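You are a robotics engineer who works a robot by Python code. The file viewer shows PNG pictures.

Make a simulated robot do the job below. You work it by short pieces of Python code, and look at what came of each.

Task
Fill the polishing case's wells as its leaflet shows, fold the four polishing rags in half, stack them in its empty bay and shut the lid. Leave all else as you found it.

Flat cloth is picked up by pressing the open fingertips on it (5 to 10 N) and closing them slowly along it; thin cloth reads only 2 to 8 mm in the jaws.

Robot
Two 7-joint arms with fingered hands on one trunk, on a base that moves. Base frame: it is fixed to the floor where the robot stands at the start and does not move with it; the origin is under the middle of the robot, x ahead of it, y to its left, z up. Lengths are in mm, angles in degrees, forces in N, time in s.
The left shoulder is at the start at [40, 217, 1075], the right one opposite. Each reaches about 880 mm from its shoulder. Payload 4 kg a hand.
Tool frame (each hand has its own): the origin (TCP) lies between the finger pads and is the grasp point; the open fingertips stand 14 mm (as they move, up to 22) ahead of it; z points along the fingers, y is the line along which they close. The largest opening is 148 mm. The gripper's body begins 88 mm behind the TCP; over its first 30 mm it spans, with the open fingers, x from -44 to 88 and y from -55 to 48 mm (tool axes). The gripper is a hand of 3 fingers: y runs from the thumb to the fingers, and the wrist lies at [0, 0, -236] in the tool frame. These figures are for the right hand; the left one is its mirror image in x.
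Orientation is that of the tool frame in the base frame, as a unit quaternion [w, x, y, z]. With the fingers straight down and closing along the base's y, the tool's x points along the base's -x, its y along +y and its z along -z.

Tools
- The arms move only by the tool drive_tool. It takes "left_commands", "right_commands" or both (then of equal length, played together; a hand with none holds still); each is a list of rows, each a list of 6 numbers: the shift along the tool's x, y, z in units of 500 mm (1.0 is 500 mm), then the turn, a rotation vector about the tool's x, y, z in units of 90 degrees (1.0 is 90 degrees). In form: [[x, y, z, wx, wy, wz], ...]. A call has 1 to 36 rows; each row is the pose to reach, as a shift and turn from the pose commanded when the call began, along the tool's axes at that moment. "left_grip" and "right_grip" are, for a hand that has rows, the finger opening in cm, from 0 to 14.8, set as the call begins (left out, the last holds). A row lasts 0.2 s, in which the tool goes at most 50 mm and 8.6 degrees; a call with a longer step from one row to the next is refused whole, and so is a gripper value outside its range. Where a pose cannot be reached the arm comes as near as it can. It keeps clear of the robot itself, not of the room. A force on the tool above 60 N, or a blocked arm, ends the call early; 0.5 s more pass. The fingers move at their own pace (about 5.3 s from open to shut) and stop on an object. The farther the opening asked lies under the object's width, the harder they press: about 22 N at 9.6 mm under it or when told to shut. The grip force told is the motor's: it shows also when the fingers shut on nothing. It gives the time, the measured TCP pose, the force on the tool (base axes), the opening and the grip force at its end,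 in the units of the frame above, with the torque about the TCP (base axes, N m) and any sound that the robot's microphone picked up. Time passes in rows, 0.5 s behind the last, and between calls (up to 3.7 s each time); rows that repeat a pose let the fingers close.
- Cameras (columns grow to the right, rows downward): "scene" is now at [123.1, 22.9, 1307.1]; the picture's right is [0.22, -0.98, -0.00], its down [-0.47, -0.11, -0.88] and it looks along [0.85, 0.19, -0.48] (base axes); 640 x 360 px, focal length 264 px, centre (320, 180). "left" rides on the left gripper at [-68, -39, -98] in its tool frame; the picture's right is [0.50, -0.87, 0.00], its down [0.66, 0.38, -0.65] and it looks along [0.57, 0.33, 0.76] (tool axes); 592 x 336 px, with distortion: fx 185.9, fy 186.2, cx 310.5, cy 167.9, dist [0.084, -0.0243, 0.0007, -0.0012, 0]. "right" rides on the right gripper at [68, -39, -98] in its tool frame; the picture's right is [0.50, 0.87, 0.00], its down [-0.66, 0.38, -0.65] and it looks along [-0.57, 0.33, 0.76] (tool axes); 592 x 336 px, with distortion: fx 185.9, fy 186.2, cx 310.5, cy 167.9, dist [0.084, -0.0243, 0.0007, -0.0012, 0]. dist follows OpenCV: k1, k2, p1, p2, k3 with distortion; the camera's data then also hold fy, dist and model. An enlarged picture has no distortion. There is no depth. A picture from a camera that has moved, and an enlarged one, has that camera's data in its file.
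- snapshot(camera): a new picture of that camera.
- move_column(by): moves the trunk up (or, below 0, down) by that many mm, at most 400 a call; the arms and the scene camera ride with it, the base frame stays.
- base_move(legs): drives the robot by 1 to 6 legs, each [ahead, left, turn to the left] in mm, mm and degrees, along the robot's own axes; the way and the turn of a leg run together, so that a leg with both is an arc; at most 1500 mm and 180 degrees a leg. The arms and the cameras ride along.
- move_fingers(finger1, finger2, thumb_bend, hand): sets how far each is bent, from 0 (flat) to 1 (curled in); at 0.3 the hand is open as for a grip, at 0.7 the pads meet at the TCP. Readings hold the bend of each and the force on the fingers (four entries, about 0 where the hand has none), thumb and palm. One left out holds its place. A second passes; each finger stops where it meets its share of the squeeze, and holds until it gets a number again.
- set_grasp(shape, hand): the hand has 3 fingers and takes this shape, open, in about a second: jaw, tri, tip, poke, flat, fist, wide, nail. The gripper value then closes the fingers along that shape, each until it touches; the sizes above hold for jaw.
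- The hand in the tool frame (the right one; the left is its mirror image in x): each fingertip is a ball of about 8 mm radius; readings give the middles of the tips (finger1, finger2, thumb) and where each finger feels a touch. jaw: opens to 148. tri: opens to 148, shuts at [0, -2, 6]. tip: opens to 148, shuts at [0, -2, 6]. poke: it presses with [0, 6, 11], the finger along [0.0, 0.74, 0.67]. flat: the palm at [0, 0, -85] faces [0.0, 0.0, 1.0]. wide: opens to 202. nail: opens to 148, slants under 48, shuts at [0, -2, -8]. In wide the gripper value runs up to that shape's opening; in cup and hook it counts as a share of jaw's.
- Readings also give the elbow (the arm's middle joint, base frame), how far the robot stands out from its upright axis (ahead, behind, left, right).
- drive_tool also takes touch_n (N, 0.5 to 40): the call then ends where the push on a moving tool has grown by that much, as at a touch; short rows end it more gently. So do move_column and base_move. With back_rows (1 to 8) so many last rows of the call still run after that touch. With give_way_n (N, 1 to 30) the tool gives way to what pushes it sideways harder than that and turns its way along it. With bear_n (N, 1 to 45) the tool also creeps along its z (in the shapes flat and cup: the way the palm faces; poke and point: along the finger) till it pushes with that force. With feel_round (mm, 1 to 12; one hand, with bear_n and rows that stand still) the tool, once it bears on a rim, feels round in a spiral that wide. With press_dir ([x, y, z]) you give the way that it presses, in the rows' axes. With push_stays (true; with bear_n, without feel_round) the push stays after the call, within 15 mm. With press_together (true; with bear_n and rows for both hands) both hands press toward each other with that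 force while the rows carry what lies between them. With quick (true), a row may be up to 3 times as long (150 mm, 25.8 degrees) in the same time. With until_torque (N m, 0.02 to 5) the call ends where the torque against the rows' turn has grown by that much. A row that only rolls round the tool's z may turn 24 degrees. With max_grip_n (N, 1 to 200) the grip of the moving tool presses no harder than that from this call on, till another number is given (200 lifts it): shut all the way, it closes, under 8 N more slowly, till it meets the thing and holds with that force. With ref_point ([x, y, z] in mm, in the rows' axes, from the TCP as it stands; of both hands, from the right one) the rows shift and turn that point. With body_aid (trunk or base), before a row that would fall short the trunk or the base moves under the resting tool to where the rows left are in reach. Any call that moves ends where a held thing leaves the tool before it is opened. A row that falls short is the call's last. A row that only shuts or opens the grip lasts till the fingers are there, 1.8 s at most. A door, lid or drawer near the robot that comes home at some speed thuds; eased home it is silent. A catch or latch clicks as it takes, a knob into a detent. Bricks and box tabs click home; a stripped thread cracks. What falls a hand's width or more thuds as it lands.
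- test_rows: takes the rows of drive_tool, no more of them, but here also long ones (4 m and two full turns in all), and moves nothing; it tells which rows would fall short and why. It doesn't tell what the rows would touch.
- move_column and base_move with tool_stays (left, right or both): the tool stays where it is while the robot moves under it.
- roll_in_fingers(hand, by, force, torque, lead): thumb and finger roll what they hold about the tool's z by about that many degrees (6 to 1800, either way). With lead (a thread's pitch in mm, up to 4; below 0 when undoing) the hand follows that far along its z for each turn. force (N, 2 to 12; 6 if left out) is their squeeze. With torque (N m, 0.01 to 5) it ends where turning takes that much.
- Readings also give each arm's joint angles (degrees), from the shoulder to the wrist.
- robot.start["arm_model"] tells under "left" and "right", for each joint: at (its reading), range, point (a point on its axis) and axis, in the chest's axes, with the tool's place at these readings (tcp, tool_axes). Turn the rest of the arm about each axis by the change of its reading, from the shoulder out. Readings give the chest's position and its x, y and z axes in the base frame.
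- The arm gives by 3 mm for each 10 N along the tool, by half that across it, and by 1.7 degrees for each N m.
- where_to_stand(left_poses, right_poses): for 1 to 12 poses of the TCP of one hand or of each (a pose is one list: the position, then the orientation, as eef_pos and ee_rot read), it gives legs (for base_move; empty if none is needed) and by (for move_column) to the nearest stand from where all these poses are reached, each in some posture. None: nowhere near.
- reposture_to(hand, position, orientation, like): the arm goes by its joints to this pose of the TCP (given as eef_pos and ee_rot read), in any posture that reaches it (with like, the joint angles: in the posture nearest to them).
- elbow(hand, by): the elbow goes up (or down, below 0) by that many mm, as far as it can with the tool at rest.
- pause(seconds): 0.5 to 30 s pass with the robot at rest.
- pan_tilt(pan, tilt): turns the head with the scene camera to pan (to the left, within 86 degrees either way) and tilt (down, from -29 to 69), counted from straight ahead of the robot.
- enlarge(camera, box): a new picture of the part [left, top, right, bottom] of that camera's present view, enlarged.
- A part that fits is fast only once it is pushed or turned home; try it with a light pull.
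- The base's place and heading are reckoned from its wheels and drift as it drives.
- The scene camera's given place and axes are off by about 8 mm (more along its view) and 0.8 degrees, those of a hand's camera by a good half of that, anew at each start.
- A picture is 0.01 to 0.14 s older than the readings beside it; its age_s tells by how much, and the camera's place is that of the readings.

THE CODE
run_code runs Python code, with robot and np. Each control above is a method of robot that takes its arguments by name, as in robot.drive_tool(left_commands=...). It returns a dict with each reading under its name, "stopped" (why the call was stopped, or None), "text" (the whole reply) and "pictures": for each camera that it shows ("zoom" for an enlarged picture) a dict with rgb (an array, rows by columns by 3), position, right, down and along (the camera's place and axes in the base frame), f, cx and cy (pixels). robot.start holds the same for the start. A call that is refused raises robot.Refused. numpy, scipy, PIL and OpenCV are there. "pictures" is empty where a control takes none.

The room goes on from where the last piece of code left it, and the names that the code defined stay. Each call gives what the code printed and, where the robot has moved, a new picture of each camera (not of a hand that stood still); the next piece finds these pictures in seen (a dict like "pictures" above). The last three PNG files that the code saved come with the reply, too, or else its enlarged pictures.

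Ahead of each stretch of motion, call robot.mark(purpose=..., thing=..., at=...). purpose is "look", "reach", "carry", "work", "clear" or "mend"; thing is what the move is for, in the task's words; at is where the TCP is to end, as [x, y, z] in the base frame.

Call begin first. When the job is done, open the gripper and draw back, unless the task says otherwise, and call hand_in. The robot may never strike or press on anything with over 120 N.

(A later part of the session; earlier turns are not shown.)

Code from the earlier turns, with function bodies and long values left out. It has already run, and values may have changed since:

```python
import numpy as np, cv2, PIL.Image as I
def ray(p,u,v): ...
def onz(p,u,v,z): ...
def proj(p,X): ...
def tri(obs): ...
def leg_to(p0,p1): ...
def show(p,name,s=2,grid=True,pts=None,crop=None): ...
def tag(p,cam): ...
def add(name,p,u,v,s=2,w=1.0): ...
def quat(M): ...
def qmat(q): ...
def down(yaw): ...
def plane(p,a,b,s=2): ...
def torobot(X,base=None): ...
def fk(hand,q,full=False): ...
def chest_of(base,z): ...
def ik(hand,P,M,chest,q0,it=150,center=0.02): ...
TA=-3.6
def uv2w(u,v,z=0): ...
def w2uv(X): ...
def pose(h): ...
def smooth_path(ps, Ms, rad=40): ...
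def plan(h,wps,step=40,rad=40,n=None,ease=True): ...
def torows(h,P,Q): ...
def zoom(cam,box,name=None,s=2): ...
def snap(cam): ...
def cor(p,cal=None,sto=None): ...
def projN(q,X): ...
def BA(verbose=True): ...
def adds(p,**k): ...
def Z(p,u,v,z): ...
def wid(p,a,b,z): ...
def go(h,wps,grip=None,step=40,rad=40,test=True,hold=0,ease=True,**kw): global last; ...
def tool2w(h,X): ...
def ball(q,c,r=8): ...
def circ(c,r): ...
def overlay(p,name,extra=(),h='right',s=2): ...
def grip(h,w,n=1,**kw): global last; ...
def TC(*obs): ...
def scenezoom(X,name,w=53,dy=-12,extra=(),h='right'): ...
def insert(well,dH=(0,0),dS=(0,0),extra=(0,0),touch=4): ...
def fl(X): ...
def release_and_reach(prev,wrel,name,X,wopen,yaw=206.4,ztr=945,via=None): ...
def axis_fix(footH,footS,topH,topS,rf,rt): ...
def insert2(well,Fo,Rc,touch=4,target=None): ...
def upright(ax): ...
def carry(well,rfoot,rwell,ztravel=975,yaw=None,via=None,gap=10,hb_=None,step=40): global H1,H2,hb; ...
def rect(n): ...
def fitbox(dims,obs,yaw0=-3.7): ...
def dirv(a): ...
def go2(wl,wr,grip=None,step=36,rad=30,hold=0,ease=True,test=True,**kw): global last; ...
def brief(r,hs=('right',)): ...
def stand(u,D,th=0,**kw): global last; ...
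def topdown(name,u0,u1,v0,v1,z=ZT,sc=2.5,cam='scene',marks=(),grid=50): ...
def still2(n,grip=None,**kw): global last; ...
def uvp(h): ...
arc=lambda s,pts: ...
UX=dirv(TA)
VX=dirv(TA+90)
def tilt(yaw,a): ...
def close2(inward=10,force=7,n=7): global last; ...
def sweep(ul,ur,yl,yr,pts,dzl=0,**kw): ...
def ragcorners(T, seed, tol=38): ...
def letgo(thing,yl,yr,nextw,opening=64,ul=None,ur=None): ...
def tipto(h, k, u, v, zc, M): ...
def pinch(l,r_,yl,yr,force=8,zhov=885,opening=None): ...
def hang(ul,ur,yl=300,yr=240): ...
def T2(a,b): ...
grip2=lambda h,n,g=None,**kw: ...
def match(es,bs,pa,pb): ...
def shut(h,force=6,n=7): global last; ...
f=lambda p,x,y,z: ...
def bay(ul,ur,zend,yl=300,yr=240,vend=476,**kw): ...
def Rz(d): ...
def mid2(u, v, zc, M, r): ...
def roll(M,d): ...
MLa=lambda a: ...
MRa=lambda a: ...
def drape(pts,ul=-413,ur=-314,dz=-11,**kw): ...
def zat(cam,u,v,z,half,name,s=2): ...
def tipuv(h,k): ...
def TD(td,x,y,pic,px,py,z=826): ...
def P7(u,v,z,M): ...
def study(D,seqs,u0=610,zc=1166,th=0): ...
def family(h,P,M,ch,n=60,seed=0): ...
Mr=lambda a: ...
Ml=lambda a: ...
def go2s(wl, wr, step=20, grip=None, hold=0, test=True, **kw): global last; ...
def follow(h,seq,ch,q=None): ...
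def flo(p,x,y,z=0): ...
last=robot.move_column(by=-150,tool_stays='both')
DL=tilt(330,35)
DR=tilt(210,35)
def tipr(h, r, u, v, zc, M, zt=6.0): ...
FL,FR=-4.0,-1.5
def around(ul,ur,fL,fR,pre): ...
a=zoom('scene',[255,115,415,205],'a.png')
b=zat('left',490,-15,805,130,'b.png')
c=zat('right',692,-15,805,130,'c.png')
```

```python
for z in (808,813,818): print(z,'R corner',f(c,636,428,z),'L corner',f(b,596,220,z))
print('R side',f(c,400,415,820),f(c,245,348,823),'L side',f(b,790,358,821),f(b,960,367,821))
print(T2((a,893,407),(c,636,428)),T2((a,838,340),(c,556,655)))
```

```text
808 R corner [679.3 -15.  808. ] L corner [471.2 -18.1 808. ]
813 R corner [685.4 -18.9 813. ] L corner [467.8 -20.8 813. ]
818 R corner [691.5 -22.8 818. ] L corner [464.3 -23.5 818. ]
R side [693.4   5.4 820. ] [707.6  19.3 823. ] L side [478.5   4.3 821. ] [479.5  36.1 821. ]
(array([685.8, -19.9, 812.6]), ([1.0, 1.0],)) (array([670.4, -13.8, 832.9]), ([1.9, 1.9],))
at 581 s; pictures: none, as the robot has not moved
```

```python
def scoop_pose(h,u,face,r,M,Uz=835.0,Lv=-12.0,Umin=10.0):
    e=M@np.array([(-1 if h=='left' else 1)*0.866,0.5,0]); ev=float(e@VX); ez=float(e[2])
    Cv=max(face+Lv-r*ev, face+Umin+0.5*r*ev); Cz=Uz+0.5*r*ez
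    return uv2w(u,Cv,Cz)-6*M[:,2]
def scoop(ul,ur,fL,fR,w0,w1,hold=2,lead=1.0,**kw):
    global last
    n=int(np.ceil((w0-w1)/5.6)); a={}
    for h,u,fc,M in (('left',ul,fL,DL),('right',ur,fR,DR)):
        P=[scoop_pose(h,u,fc,max(8+w1/2,9.5,8+w0/2-2.8*(k+lead)),M,**kw) for k in range(1,n+1)]
        rows=torows(h,P,[M]*n); a[h+'_commands']=rows+[rows[-1]]*hold; a[h+'_grip']=w1/10
    t=robot.test_rows(**{k:v for k,v in a.items() if 'commands' in k})
    if 'short' in t['text'] or 'every row is in reach' not in t['text']: print('TEST:',t['text']); raise RuntimeError('rows fall short')
    last=robot.drive_tool(**a,max_grip_n=20); brief(last,('left','right')); print([tipuv(h,k) for h in ('left','right') for k in range(3)])
r_=uvp('right'); l=uvp('left')
go2s([(uv2w(l[0]+1,l[1],l[2]),DL),(uv2w(l[0]+2,l[1],l[2]),DL),(uv2w(l[0]+3,l[1],l[2]),DL),(scoop_pose('left',494,FL,60,DL),DL)],
     [(uv2w(r_[0],r_[1]-1,r_[2]-1.5),DR),(uv2w(r_[0],r_[1]-11,r_[2]-1.5),DR),(uv2w(r_[0]-3,r_[1]-10,r_[2]+7),DR),(scoop_pose('right',675,FR,60,DR,Uz=837),DR)],step=6)
robot.mark(purpose='work',thing='orange polishing rag',at=fl(scoop_pose('right',675,FR,9.5,DR)))
scoop(494,675,FL,FR,104,48,hold=0)
a=zoom('scene',[255,105,415,195],'a.png')
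b=zat('left',492,-10,815,110,'b.png')
c=zat('right',678,-10,815,110,'c.png')
```

```text
t 582.9 stopped: None ['stops so far: 1, the hardest at 62 N']
  left uv [494.3  30.3 822.6] F [-0.4, 0.4, -0.2] w 105.0 gf 0.0 ff [0.0, 0.0, 0.0, 0.0, 0.1, 0.0] 
    tips [[-52.2, 30.2, 5.8], [51.8, 30.7, 5.8], [-0.1, -59.5, 5.9]] q [115.0, 26.0, -121.0, 129.0, -145.0, 82.0, 148.0] chest z 1017.7
  right uv [674.9  32.4 825.2] F [-0.2, -1.4, -1.5] w 105.4 gf 0.1 ff [0.0, 0.1, 0.0, 0.0, 0.0, 0.0] 
    tips [[51.9, 30.0, 5.7], [-52.0, 30.1, 6.3], [0.0, -60.0, 6.6]] q [98.0, 26.0, -100.0, 125.0, -155.0, 106.0, 128.0] chest z 1017.7
t 585.1 stopped: None ['stops so far: 1, the hardest at 62 N']
  left uv [493.8   6.7 830.9] F [0.2, 0.6, -0.7] w 49.0 gf 0.0 ff [0.0, 0.0, 0.0, 0.0, 0.0, 0.0] 
    tips [[-27.5, 16.0, 6.0], [28.5, 16.1, 5.0], [0.0, -31.8, 5.9]] q [117.0, 25.0, -121.0, 133.0, -145.0, 85.0, 151.0] chest z 1017.4
  right uv [674.8   9.4 830.9] F [-0.6, -1.5, -1.7] w 46.6 gf 0.1 ff [0.0, 0.0, 0.0, 0.0, 0.0, 0.1] 
    tips [[28.7, 15.6, 6.3], [-26.2, 17.1, 5.7], [0.5, -31.5, 5.6]] q [99.0, 26.0, -99.0, 130.0, -156.0, 109.0, 131.0] chest z 1017.4
[array([494. , -15.9, 807.7]), array([521.8,  23.3, 836.4]), array([466.1,  23. , 835.2]), array([675.7, -13.7, 807. ]), array([646.8,  24. , 834.5]), array([702.3,  25.4, 835. ])]
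at 585 s; pictures: scene, right, left, a.png, b.png, c.png
```

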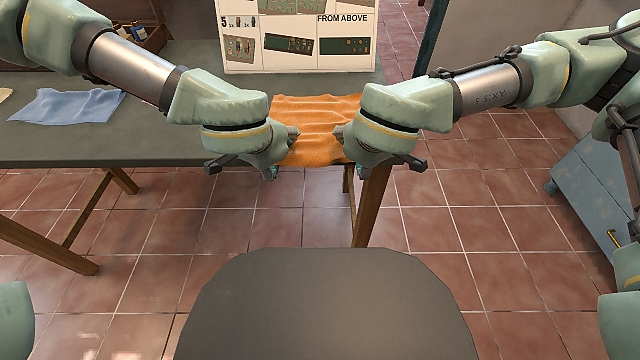

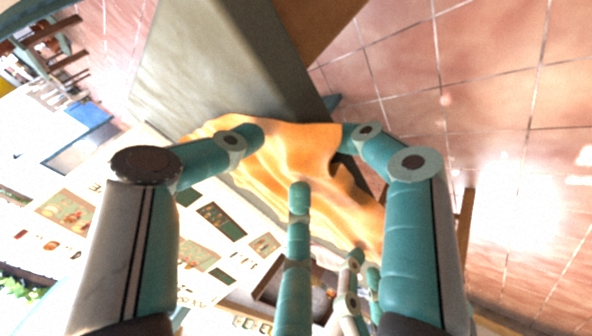

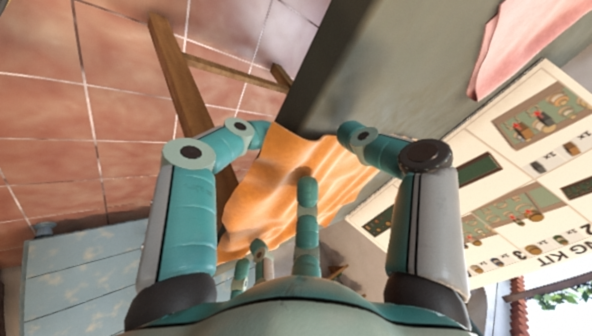

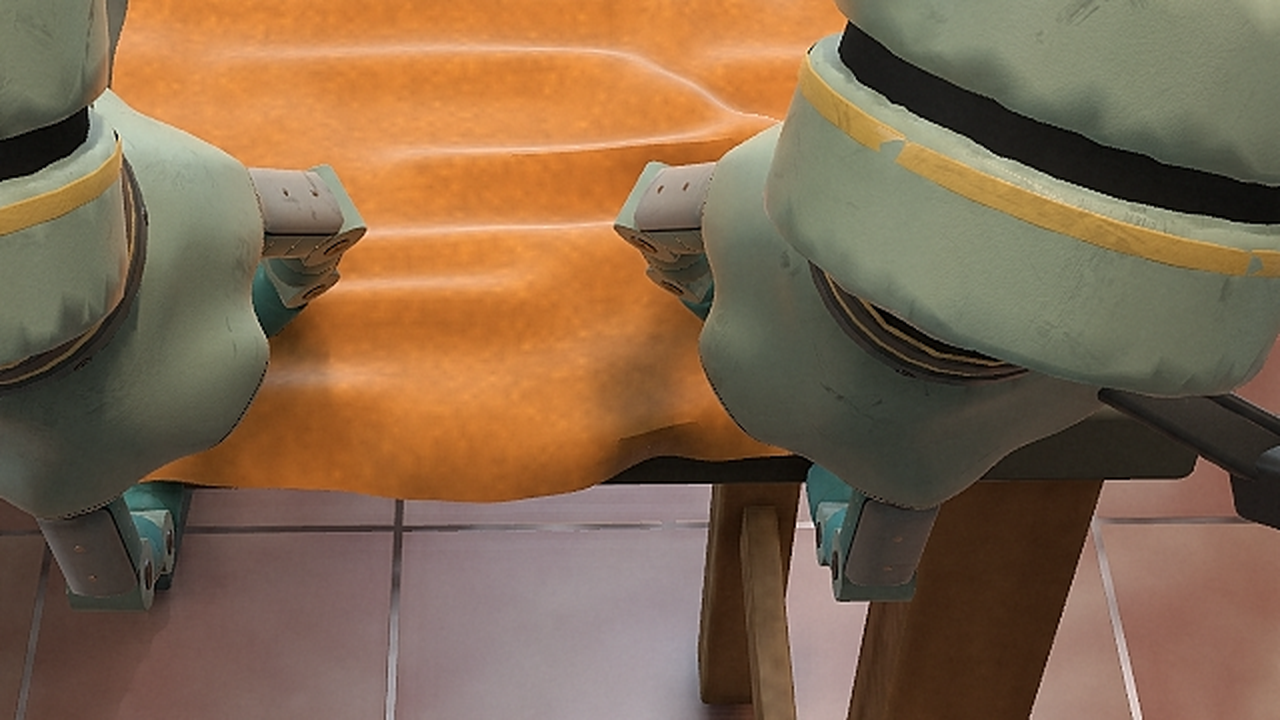

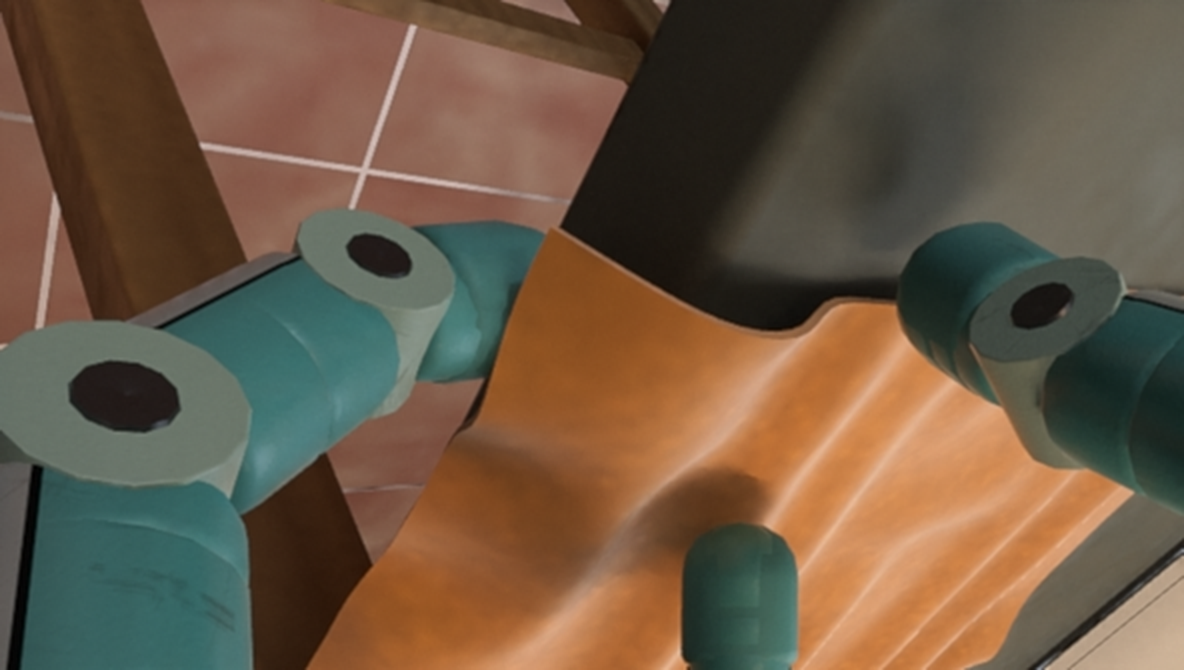

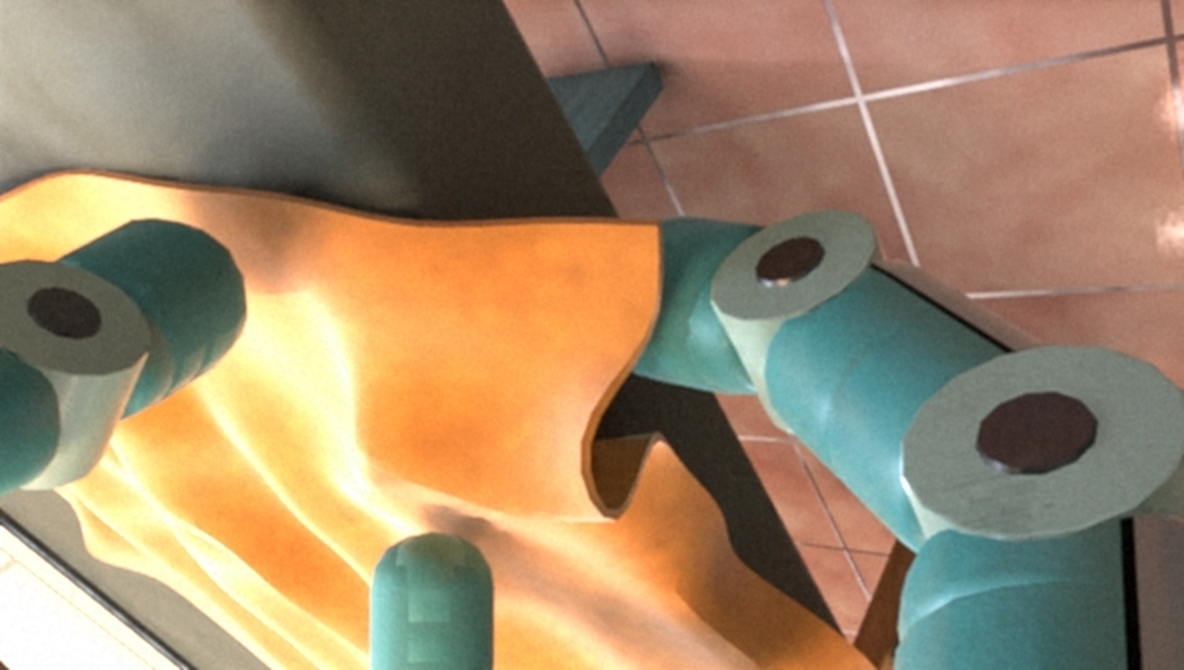

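```python
scoop(494,675,FL,FR,48,0,hold=3,Umin=14,Uz=836)
b=zat('left',492,0,828,100,'b.png')
c=zat('right',678,0,828,100,'c.png')
```

```text
t 588.2 stopped: None ['stops so far: 1, the hardest at 62 N']
  left uv [494.    0.6 837.8] F [-0.4, -4.2, -0.2] w 0.0 gf 4.5 ff [4.5, 0.0, 0.0, 0.0, 0.1, 0.1] 
    tips [[-13.8, 7.6, 6.1], [6.7, 6.0, 7.8], [-0.1, -0.6, 6.2]] q [118.0, 26.0, -120.0, 134.0, -143.0, 85.0, 150.0] chest z 1017.3
  right uv [675.    3.  837.5] F [-0.3, -6.6, -2.9] w 0.0 gf 4.7 ff [4.3, 0.1, 0.0, 0.1, 0.0, 0.0] 
    tips [[15.3, 8.0, 7.3], [-7.8, 8.1, 7.4], [0.0, -3.6, 7.1]] q [100.0, 26.0, -99.0, 131.0, -155.0, 110.0, 131.0] chest z 1017.3
[array([493.6,  -8.9, 823.9]), array([502.6,   7.3, 832.9]), array([493.5,   4.3, 832.8]), array([675.8,  -7. , 821.7]), array([664.2,   9.5, 832.9]), array([678.2,   8.5, 832.7])]
at 588 s; pictures: scene, right, left, b.png, c.png
```

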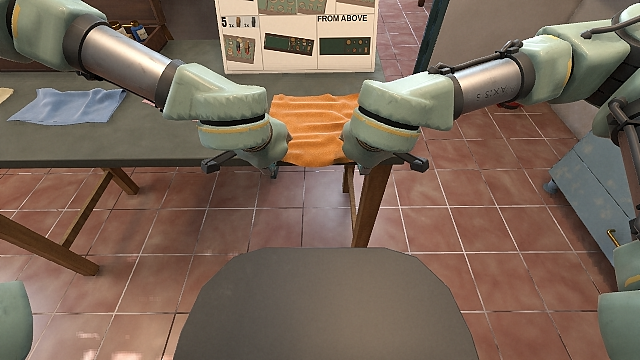

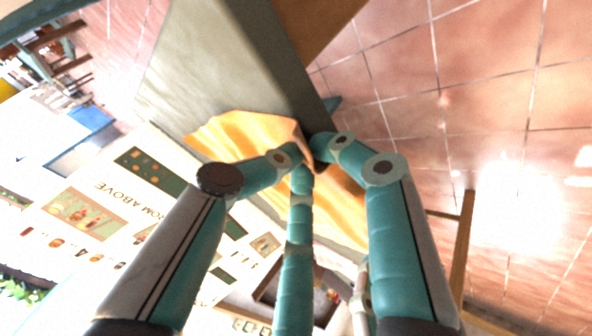

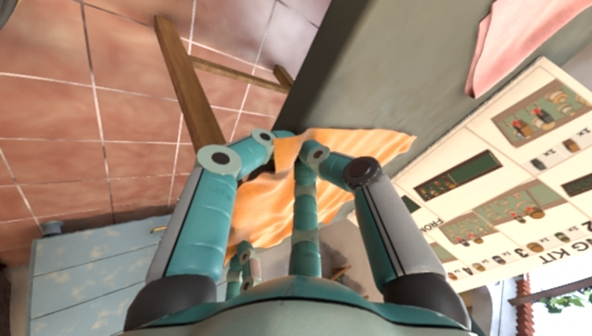

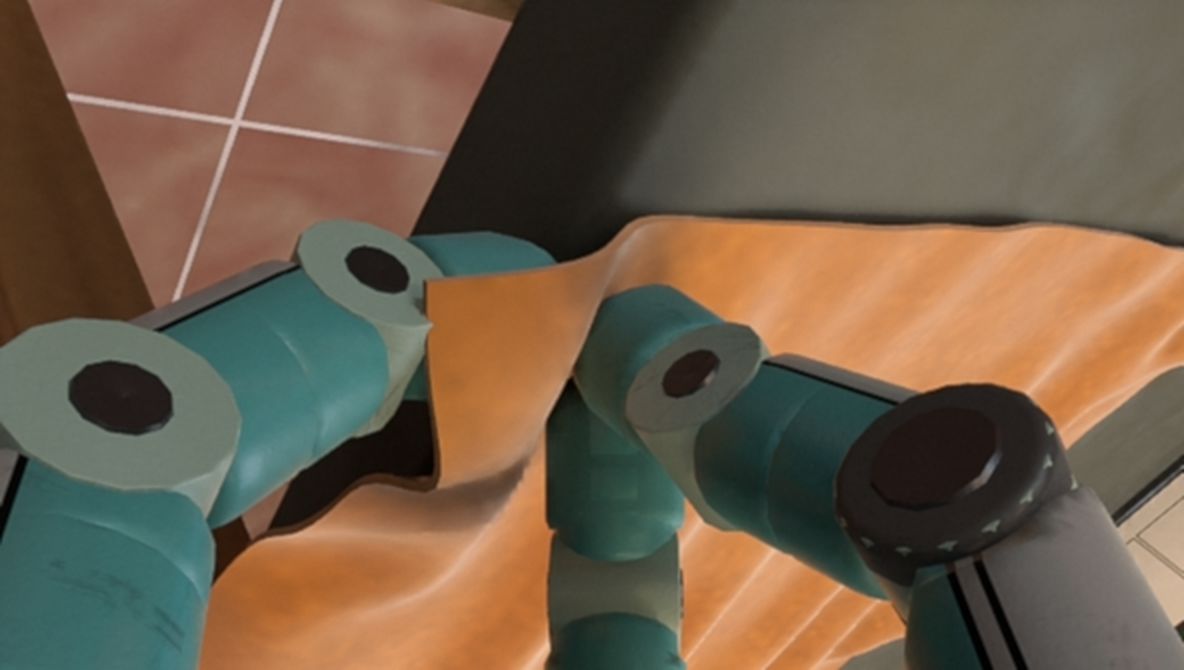

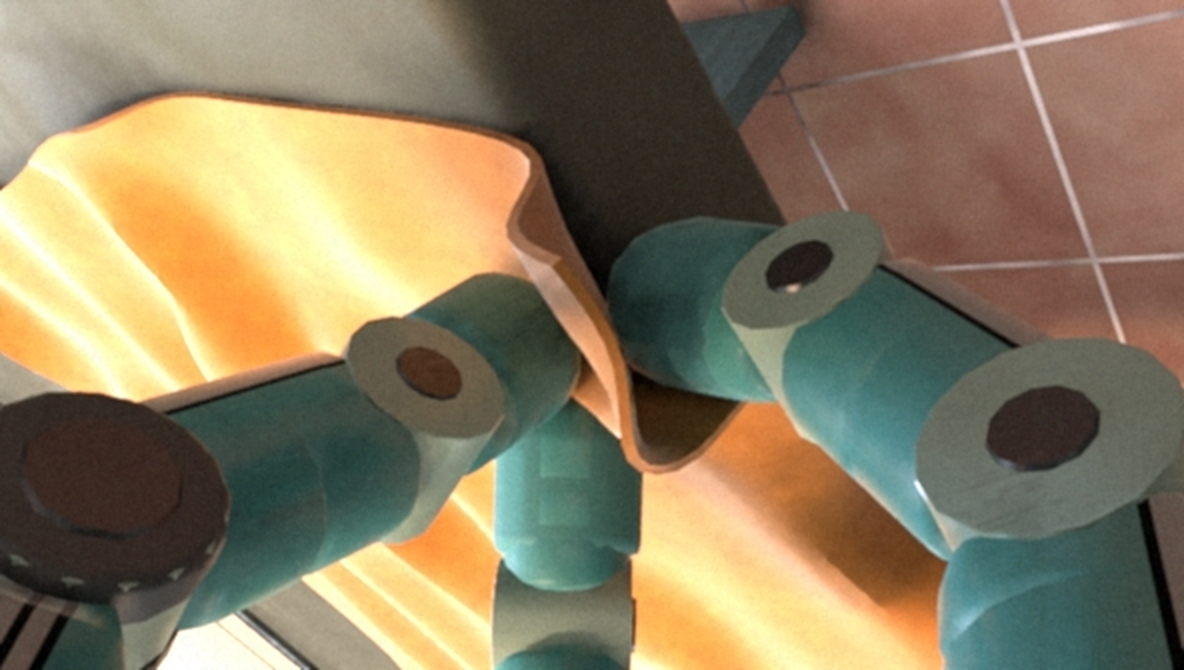

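```python
def shift2(d,n=3,hold=3,**kw):
    global last
    a={}
    for h in ('left','right'):
        M=pose(h)[1]; w=M.T@(UX*d[0]+VX*d[1]+np.array([0,0,d[2]]))/500
        rows=[[*map(float,w*(k+1)/n),0,0,0] for k in range(n)]; a[h+'_commands']=rows+[rows[-1]]*hold
    last=robot.drive_tool(**a,**kw); brief(last,('left','right')); print([tipuv(h,k) for h in ('left','right') for k in range(3)])
shift2((0,-4,6),n=3,hold=4,left_grip=0,right_grip=0)
b=zat('left',492,0,835,90,'b.png')
c=zat('right',678,0,835,90,'c.png')
```

```text
t 589.7 stopped: None ['stops so far: 1, the hardest at 62 N']
  left uv [493.8  -1.7 844.8] F [-0.1, 0.3, -0.5] w 0.0 gf 9.1 ff [0.0, 0.0, 0.1, 0.0, 0.0, 0.1] 
    tips [[-12.6, 6.8, 5.3], [6.7, 6.0, 7.8], [-0.1, -0.6, 6.2]] q [119.0, 26.0, -120.0, 135.0, -142.0, 86.0, 150.0] chest z 1017.4
  right uv [675.    1.6 843.8] F [0.0, -1.6, -2.0] w 0.0 gf 9.7 ff [0.0, 0.1, 0.1, 0.1, 0.0, 0.0] 
    tips [[13.1, 6.7, 6.3], [-6.5, 8.8, 8.0], [0.4, -2.7, 6.1]] q [101.0, 26.0, -98.0, 132.0, -155.0, 111.0, 131.0] chest z 1017.4
[array([493.3, -10.5, 832.3]), array([502.3,   5. , 840. ]), array([493.2,   2. , 839.8]), array([675.8,  -6.8, 830.2]), array([664.2,   7.2, 837.9]), array([677.6,   5.9, 839.4])]
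at 590 s; pictures: scene, right, left, b.png, c.png
```

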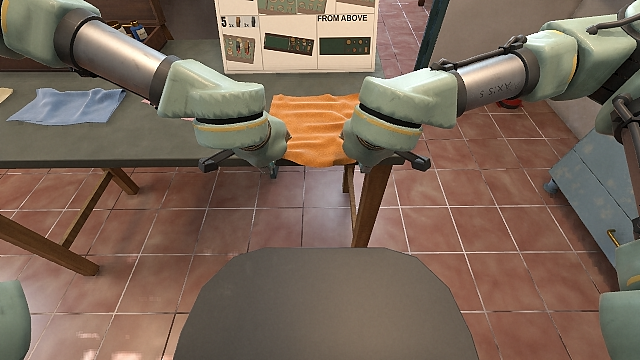

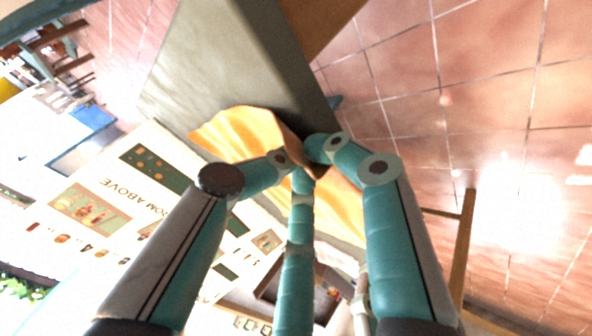

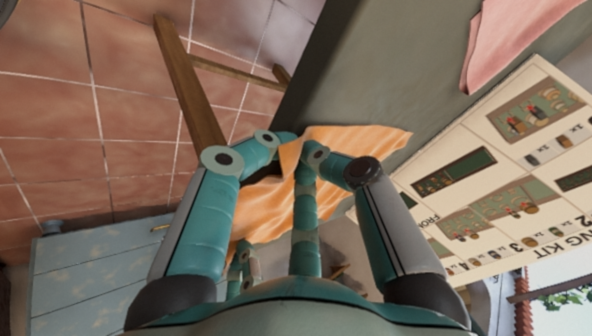

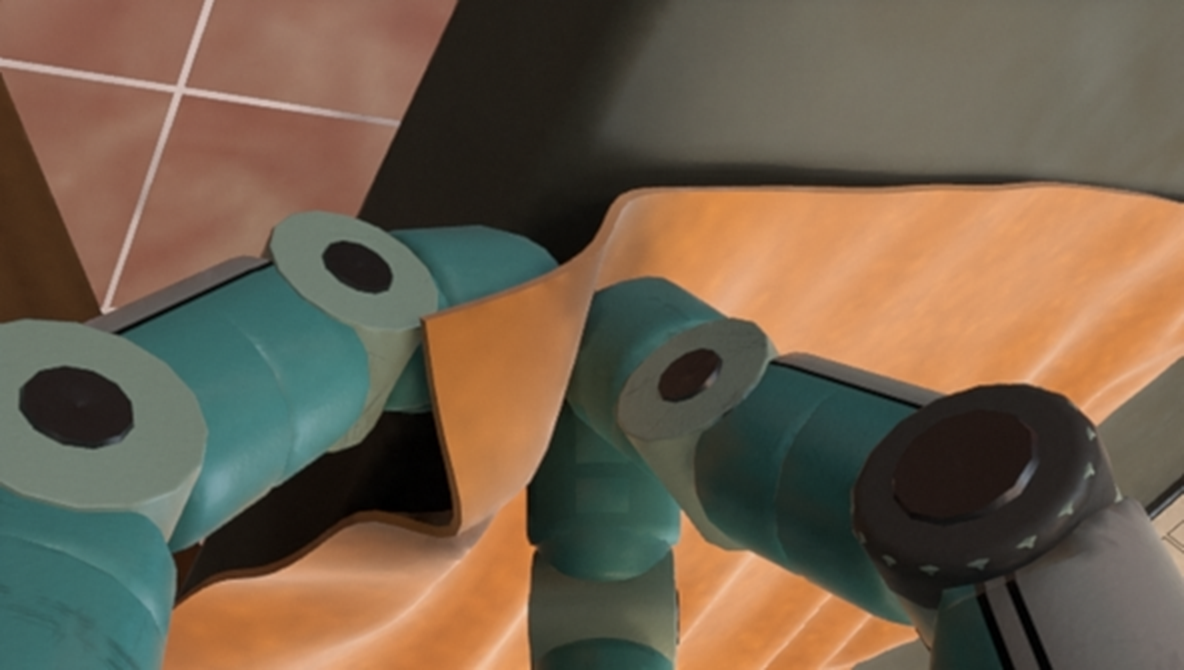

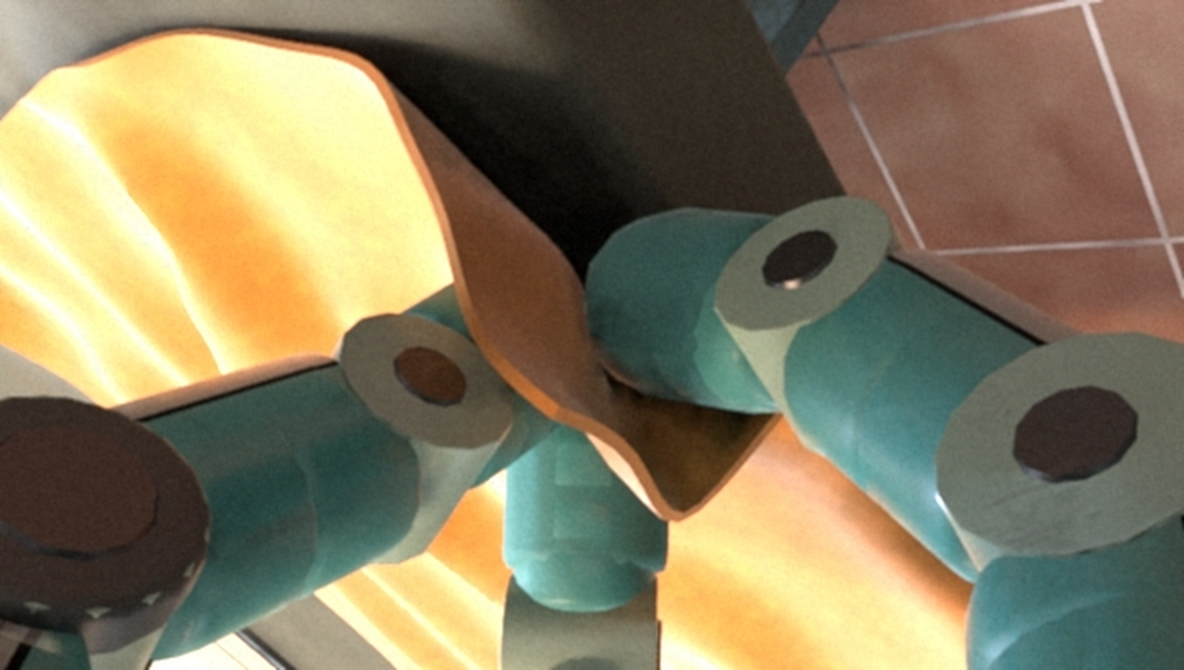

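```python
seq=[(200,1120,30),(372,1120,25),(385,1050,25),(440,995,28),(495,935,30),(450,900,25),(405,850,18)]
for zc in (1017,1090,1166):
  for (u0,D) in ((-300,268),(-335,300),(-360,330)):
    ch=chest_of([*uv2w(u0,-D)[:2],90+TA],zc); s=''
    for h,u,y in (('left',-464,330),('right',-274,210)):
        o=follow(h,[(uv2w(u,v,z),tilt(y,a_)) for v,z,a_ in seq],ch); s+=' '+h[0]+':'+' '.join(f'{x[1]}/{x[2]}' for x in o)+f' q4min {min(x[0][3] for x in o)}'
    print(zc,u0,D,s)
td=topdown('td.png',430,790,-40,300,z=821,sc=3)
```

```text
1017 -300 268  l:0/32 0/42 0/44 0/43 0/37 0/43 0/43 q4min 44 r:0/33 0/23 0/27 0/24 1/9 0/24 0/28 q4min 11
1017 -335 300  l:0/33 0/32 0/37 0/32 10/12 0/32 0/37 q4min 14 r:0/35 0/21 0/27 0/21 35/0 0/21 0/28 q4min 2
1017 -360 330  l:0/35 9/10 0/26 12/4 222/4 13/2 0/26 q4min 4 r:0/36 15/2 0/22 17/1 76/18 19/19 0/23 q4min 3
1090 -300 268  l:0/26 0/44 0/44 0/43 0/39 0/43 0/42 q4min 50 r:0/36 0/29 0/31 0/27 0/18 0/25 0/28 q4min 30
1090 -335 300  l:0/34 0/39 0/41 0/36 0/14 0/34 0/38 q4min 16 r:0/39 0/30 0/32 0/27 15/1 0/24 0/28 q4min 3
1090 -360 330  l:0/41 0/30 0/33 0/24 59/0 5/9 0/27 q4min 2 r:0/42 0/27 0/30 0/19 57/5 9/6 0/24 q4min 7
1166 -300 268  l:0/18 0/44 0/42 0/42 0/39 0/41 0/41 q4min 50 r:0/28 0/32 0/33 0/28 0/19 0/25 0/27 q4min 31
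1166 -335 300  l:0/25 0/43 0/43 0/38 0/17 0/33 0/36 q4min 19 r:0/30 0/34 0/34 0/29 13/16 0/23 0/27 q4min 18
1166 -360 330  l:0/33 0/36 0/36 0/28 54/0 7/9 0/24 q4min 2 r:0/34 0/33 0/33 0/25 39/14 12/15 0/20 q4min 16
at 590 s; pictures: td.png
```

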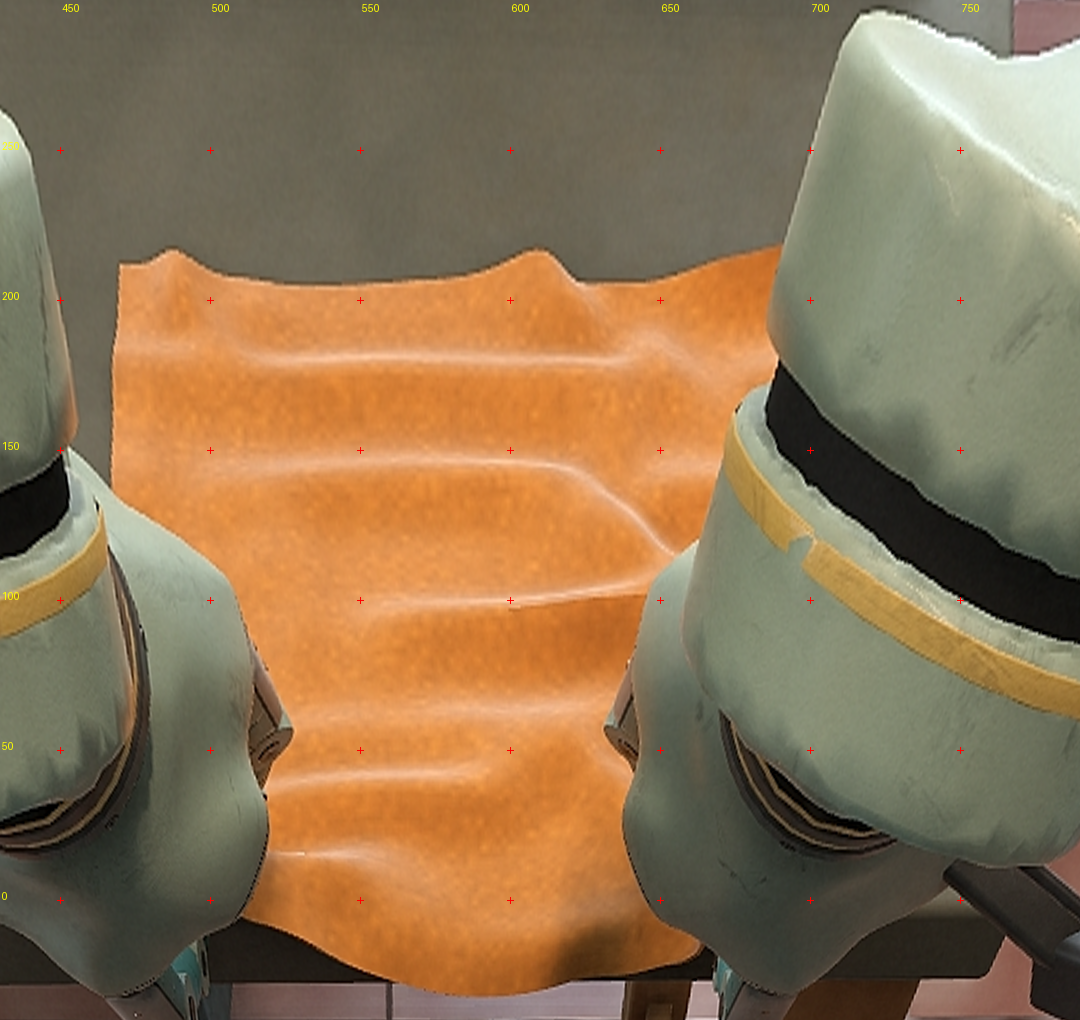

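```python
robot.mark(purpose='carry',thing='orange polishing rag',at=fl(uv2w(-274,310,1118)))
go2s([(uv2w(492,20,890),tilt(330,33)),(uv2w(478,75,1000),tilt(330,28)),(uv2w(436,100,1075),tilt(330,25))],[(uv2w(677,22,890),tilt(210,33)),(uv2w(666,75,1000),tilt(210,28)),(uv2w(624,100,1075),tilt(210,25))],step=26)
last=robot.move_column(by=45); last=robot.pan_tilt(pan=0,tilt=40); brief(last,('left','right'))
a=zat('scene',530,100,1000,110,'a.png')
b=zat('left',450,100,980,200,'b.png')
c=zat('right',610,100,980,200,'c.png')
```

```text
t 592.8 stopped: None ['stops so far: 1, the hardest at 62 N']
  left uv [ 436.4  100.1 1074.7] F [0.5, 0.0, -0.4] w 0.0 gf 8.9 ff [0.1, 0.1, 0.0, 0.0, 0.0, 0.1] 
    tips [[-12.6, 6.8, 5.3], [6.7, 6.0, 7.8], [-0.1, -0.6, 6.2]] q [137.0, 28.0, -114.0, 87.0, -98.0, 93.0, 85.0] chest z 1017.3
  right uv [ 624.4   99.6 1075.4] F [0.1, -1.0, -1.9] w 0.0 gf 8.5 ff [0.0, 0.1, 0.1, 0.1, 0.1, 0.0] 
    tips [[13.1, 6.7, 6.3], [-6.5, 8.8, 8.0], [0.4, -2.7, 6.1]] q [122.0, 12.0, -90.0, 77.0, -121.0, 114.0, 88.0] chest z 1017.3
t 595.9 stopped: None ['stops so far: 1, the hardest at 62 N']
  left uv [ 436.5   99.7 1119.7] F [-0.3, 0.2, -1.0] w 0.0 gf 9.0 ff [0.1, 0.1, 0.0, 0.1, 0.1, 0.0] 
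    tips [[-12.6, 6.8, 5.3], [6.7, 6.0, 7.8], [-0.1, -0.6, 6.2]] q [137.0, 28.0, -114.0, 87.0, -98.0, 93.0, 85.0] chest z 1061.4
  right uv [ 624.3   99.5 1119.9] F [-0.5, -1.3, -1.8] w 0.0 gf 9.0 ff [0.0, 0.1, 0.0, 0.0, 0.0, 0.0] 
    tips [[13.1, 6.7, 6.3], [-6.5, 8.8, 8.0], [0.4, -2.7, 6.1]] q [123.0, 12.0, -90.0, 78.0, -121.0, 114.0, 88.0] chest z 1061.4
at 596 s; pictures: scene, right, left, a.png, b.png, c.png
```

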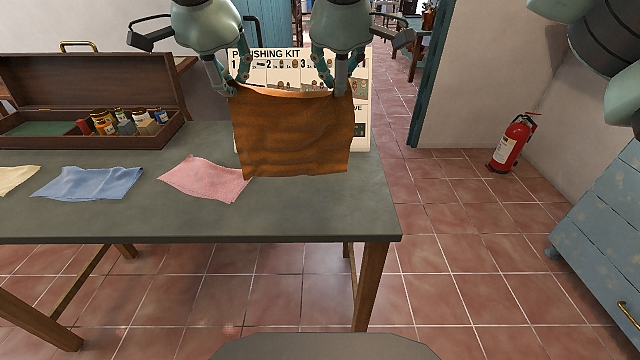

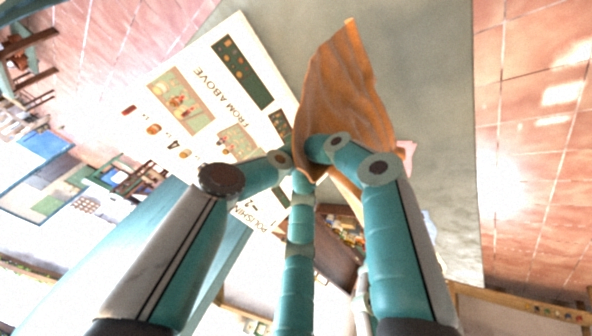

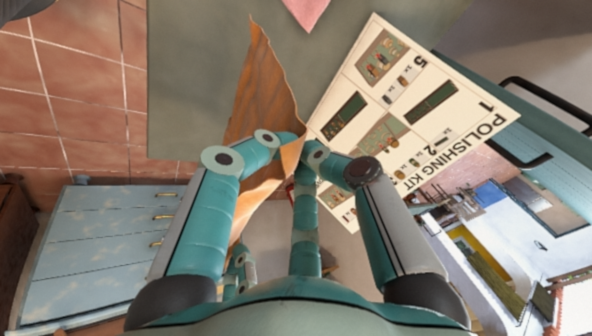

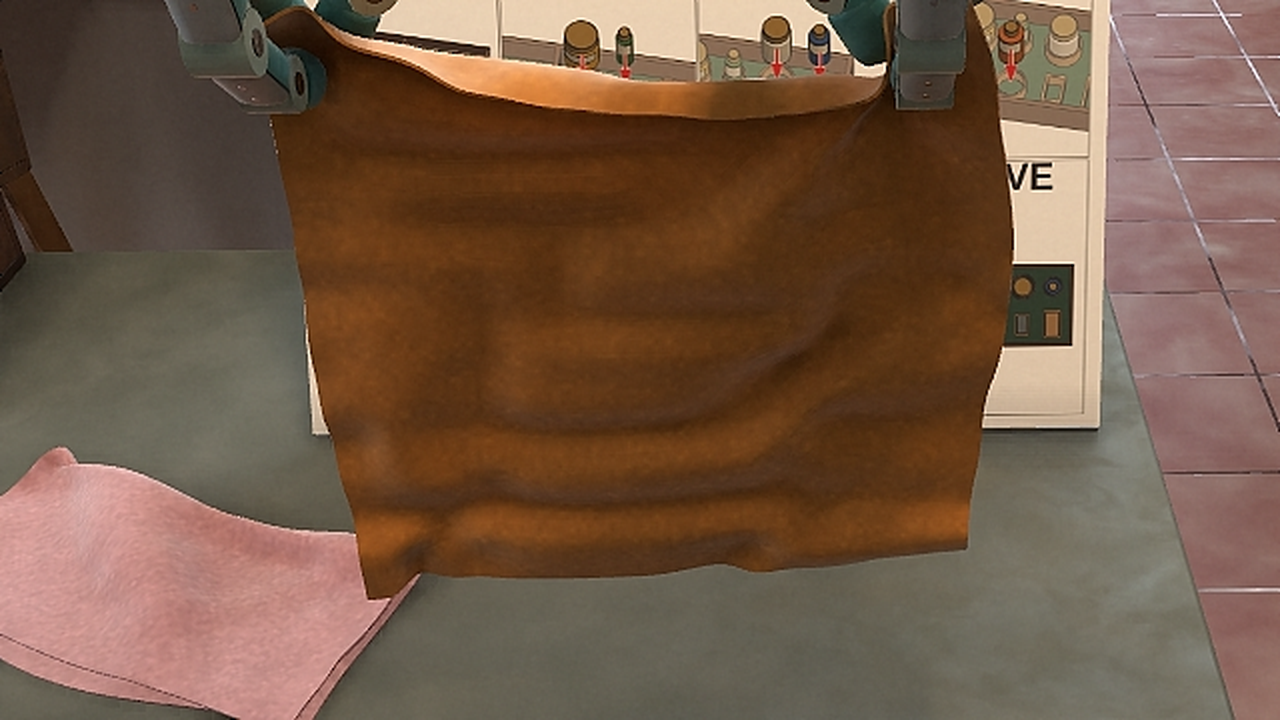

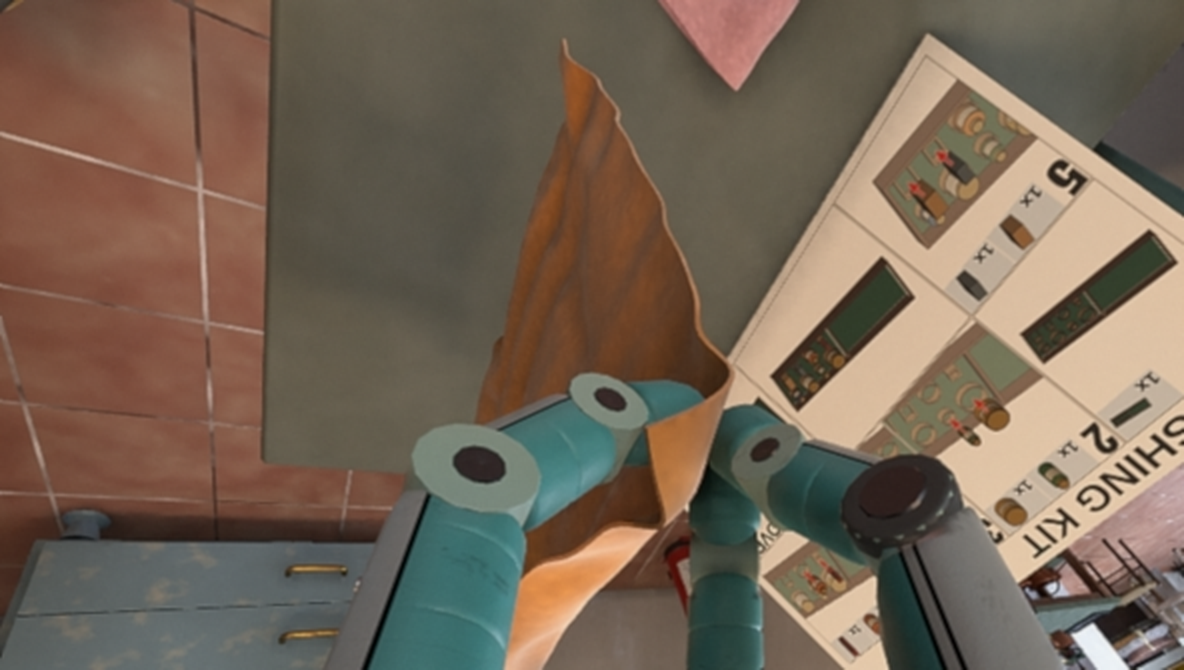

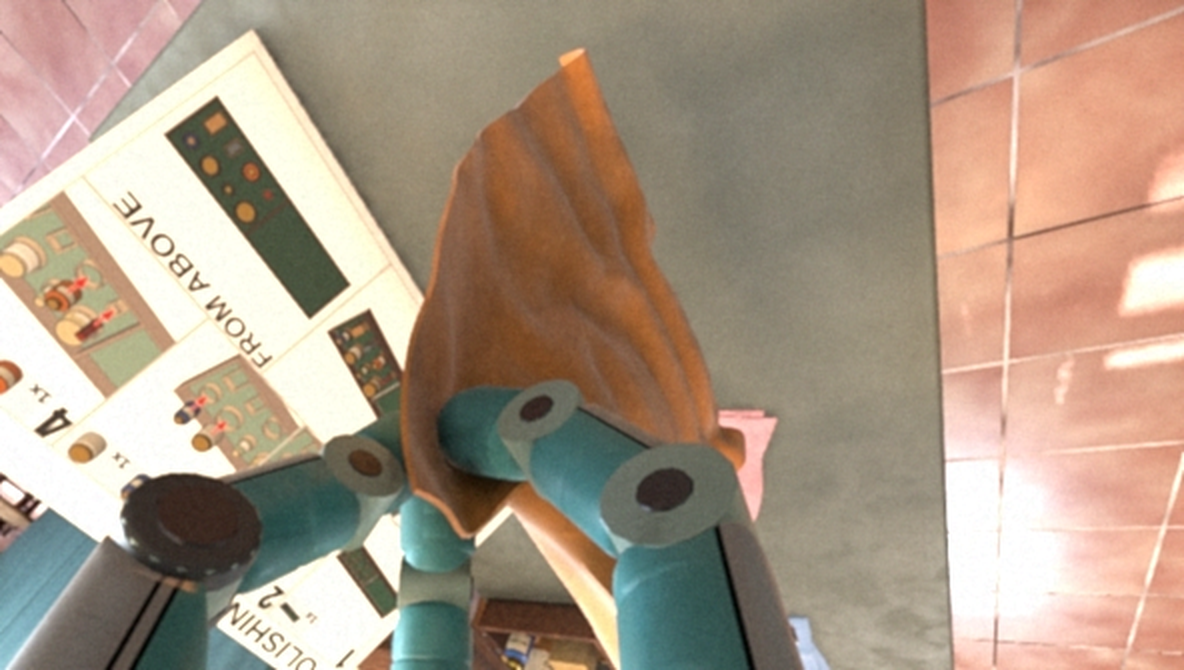

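```python
print(T2((a,367,600),(b,565,40)),T2((a,967,548),(c,583,48)),T2((a,967,548),(c,560,60)))
stand(-298,268,th=2.5); brief(last,('left','right'))
a=zat('scene',-363,400,900,110,'a.png')
b=zat('left',-440,400,850,220,'b.png')
c=zat('right',-290,400,850,220,'c.png')
```

```text
(array([413.7,  99.4, 891.3]), ([1.7, 1.7],)) (array([650.3, 109.5, 907.4]), ([0.6, 0.6],)) (array([650.7, 122.8, 897.4]), ([1.8, 1.8],))
base None [-295.3 -258.7] heading off 2.0
t 601.5 stopped: None ['stops so far: 1, the hardest at 62 N']
  left uv [-480.4  312.9 1119.2] F [-0.3, 0.4, -0.3] w 0.0 gf 9.1 ff [0.1, 0.0, 0.0, 0.0, 0.0, 0.0] 
    tips [[-12.6, 6.8, 5.3], [6.7, 6.0, 7.8], [-0.1, -0.6, 6.2]] q [137.0, 28.0, -114.0, 87.0, -98.0, 93.0, 85.0] chest z 1061.4
  right uv [-292.4  318.5 1119.7] F [-0.1, -1.6, -1.3] w 0.0 gf 9.1 ff [0.0, 0.1, 0.0, 0.1, 0.1, 0.0] 
    tips [[13.1, 6.7, 6.3], [-6.5, 8.8, 8.0], [0.4, -2.7, 6.1]] q [123.0, 12.0, -90.0, 78.0, -121.0, 114.0, 88.0] chest z 1061.4
at 603 s; pictures: scene, right, left, a.png, b.png, c.png
```

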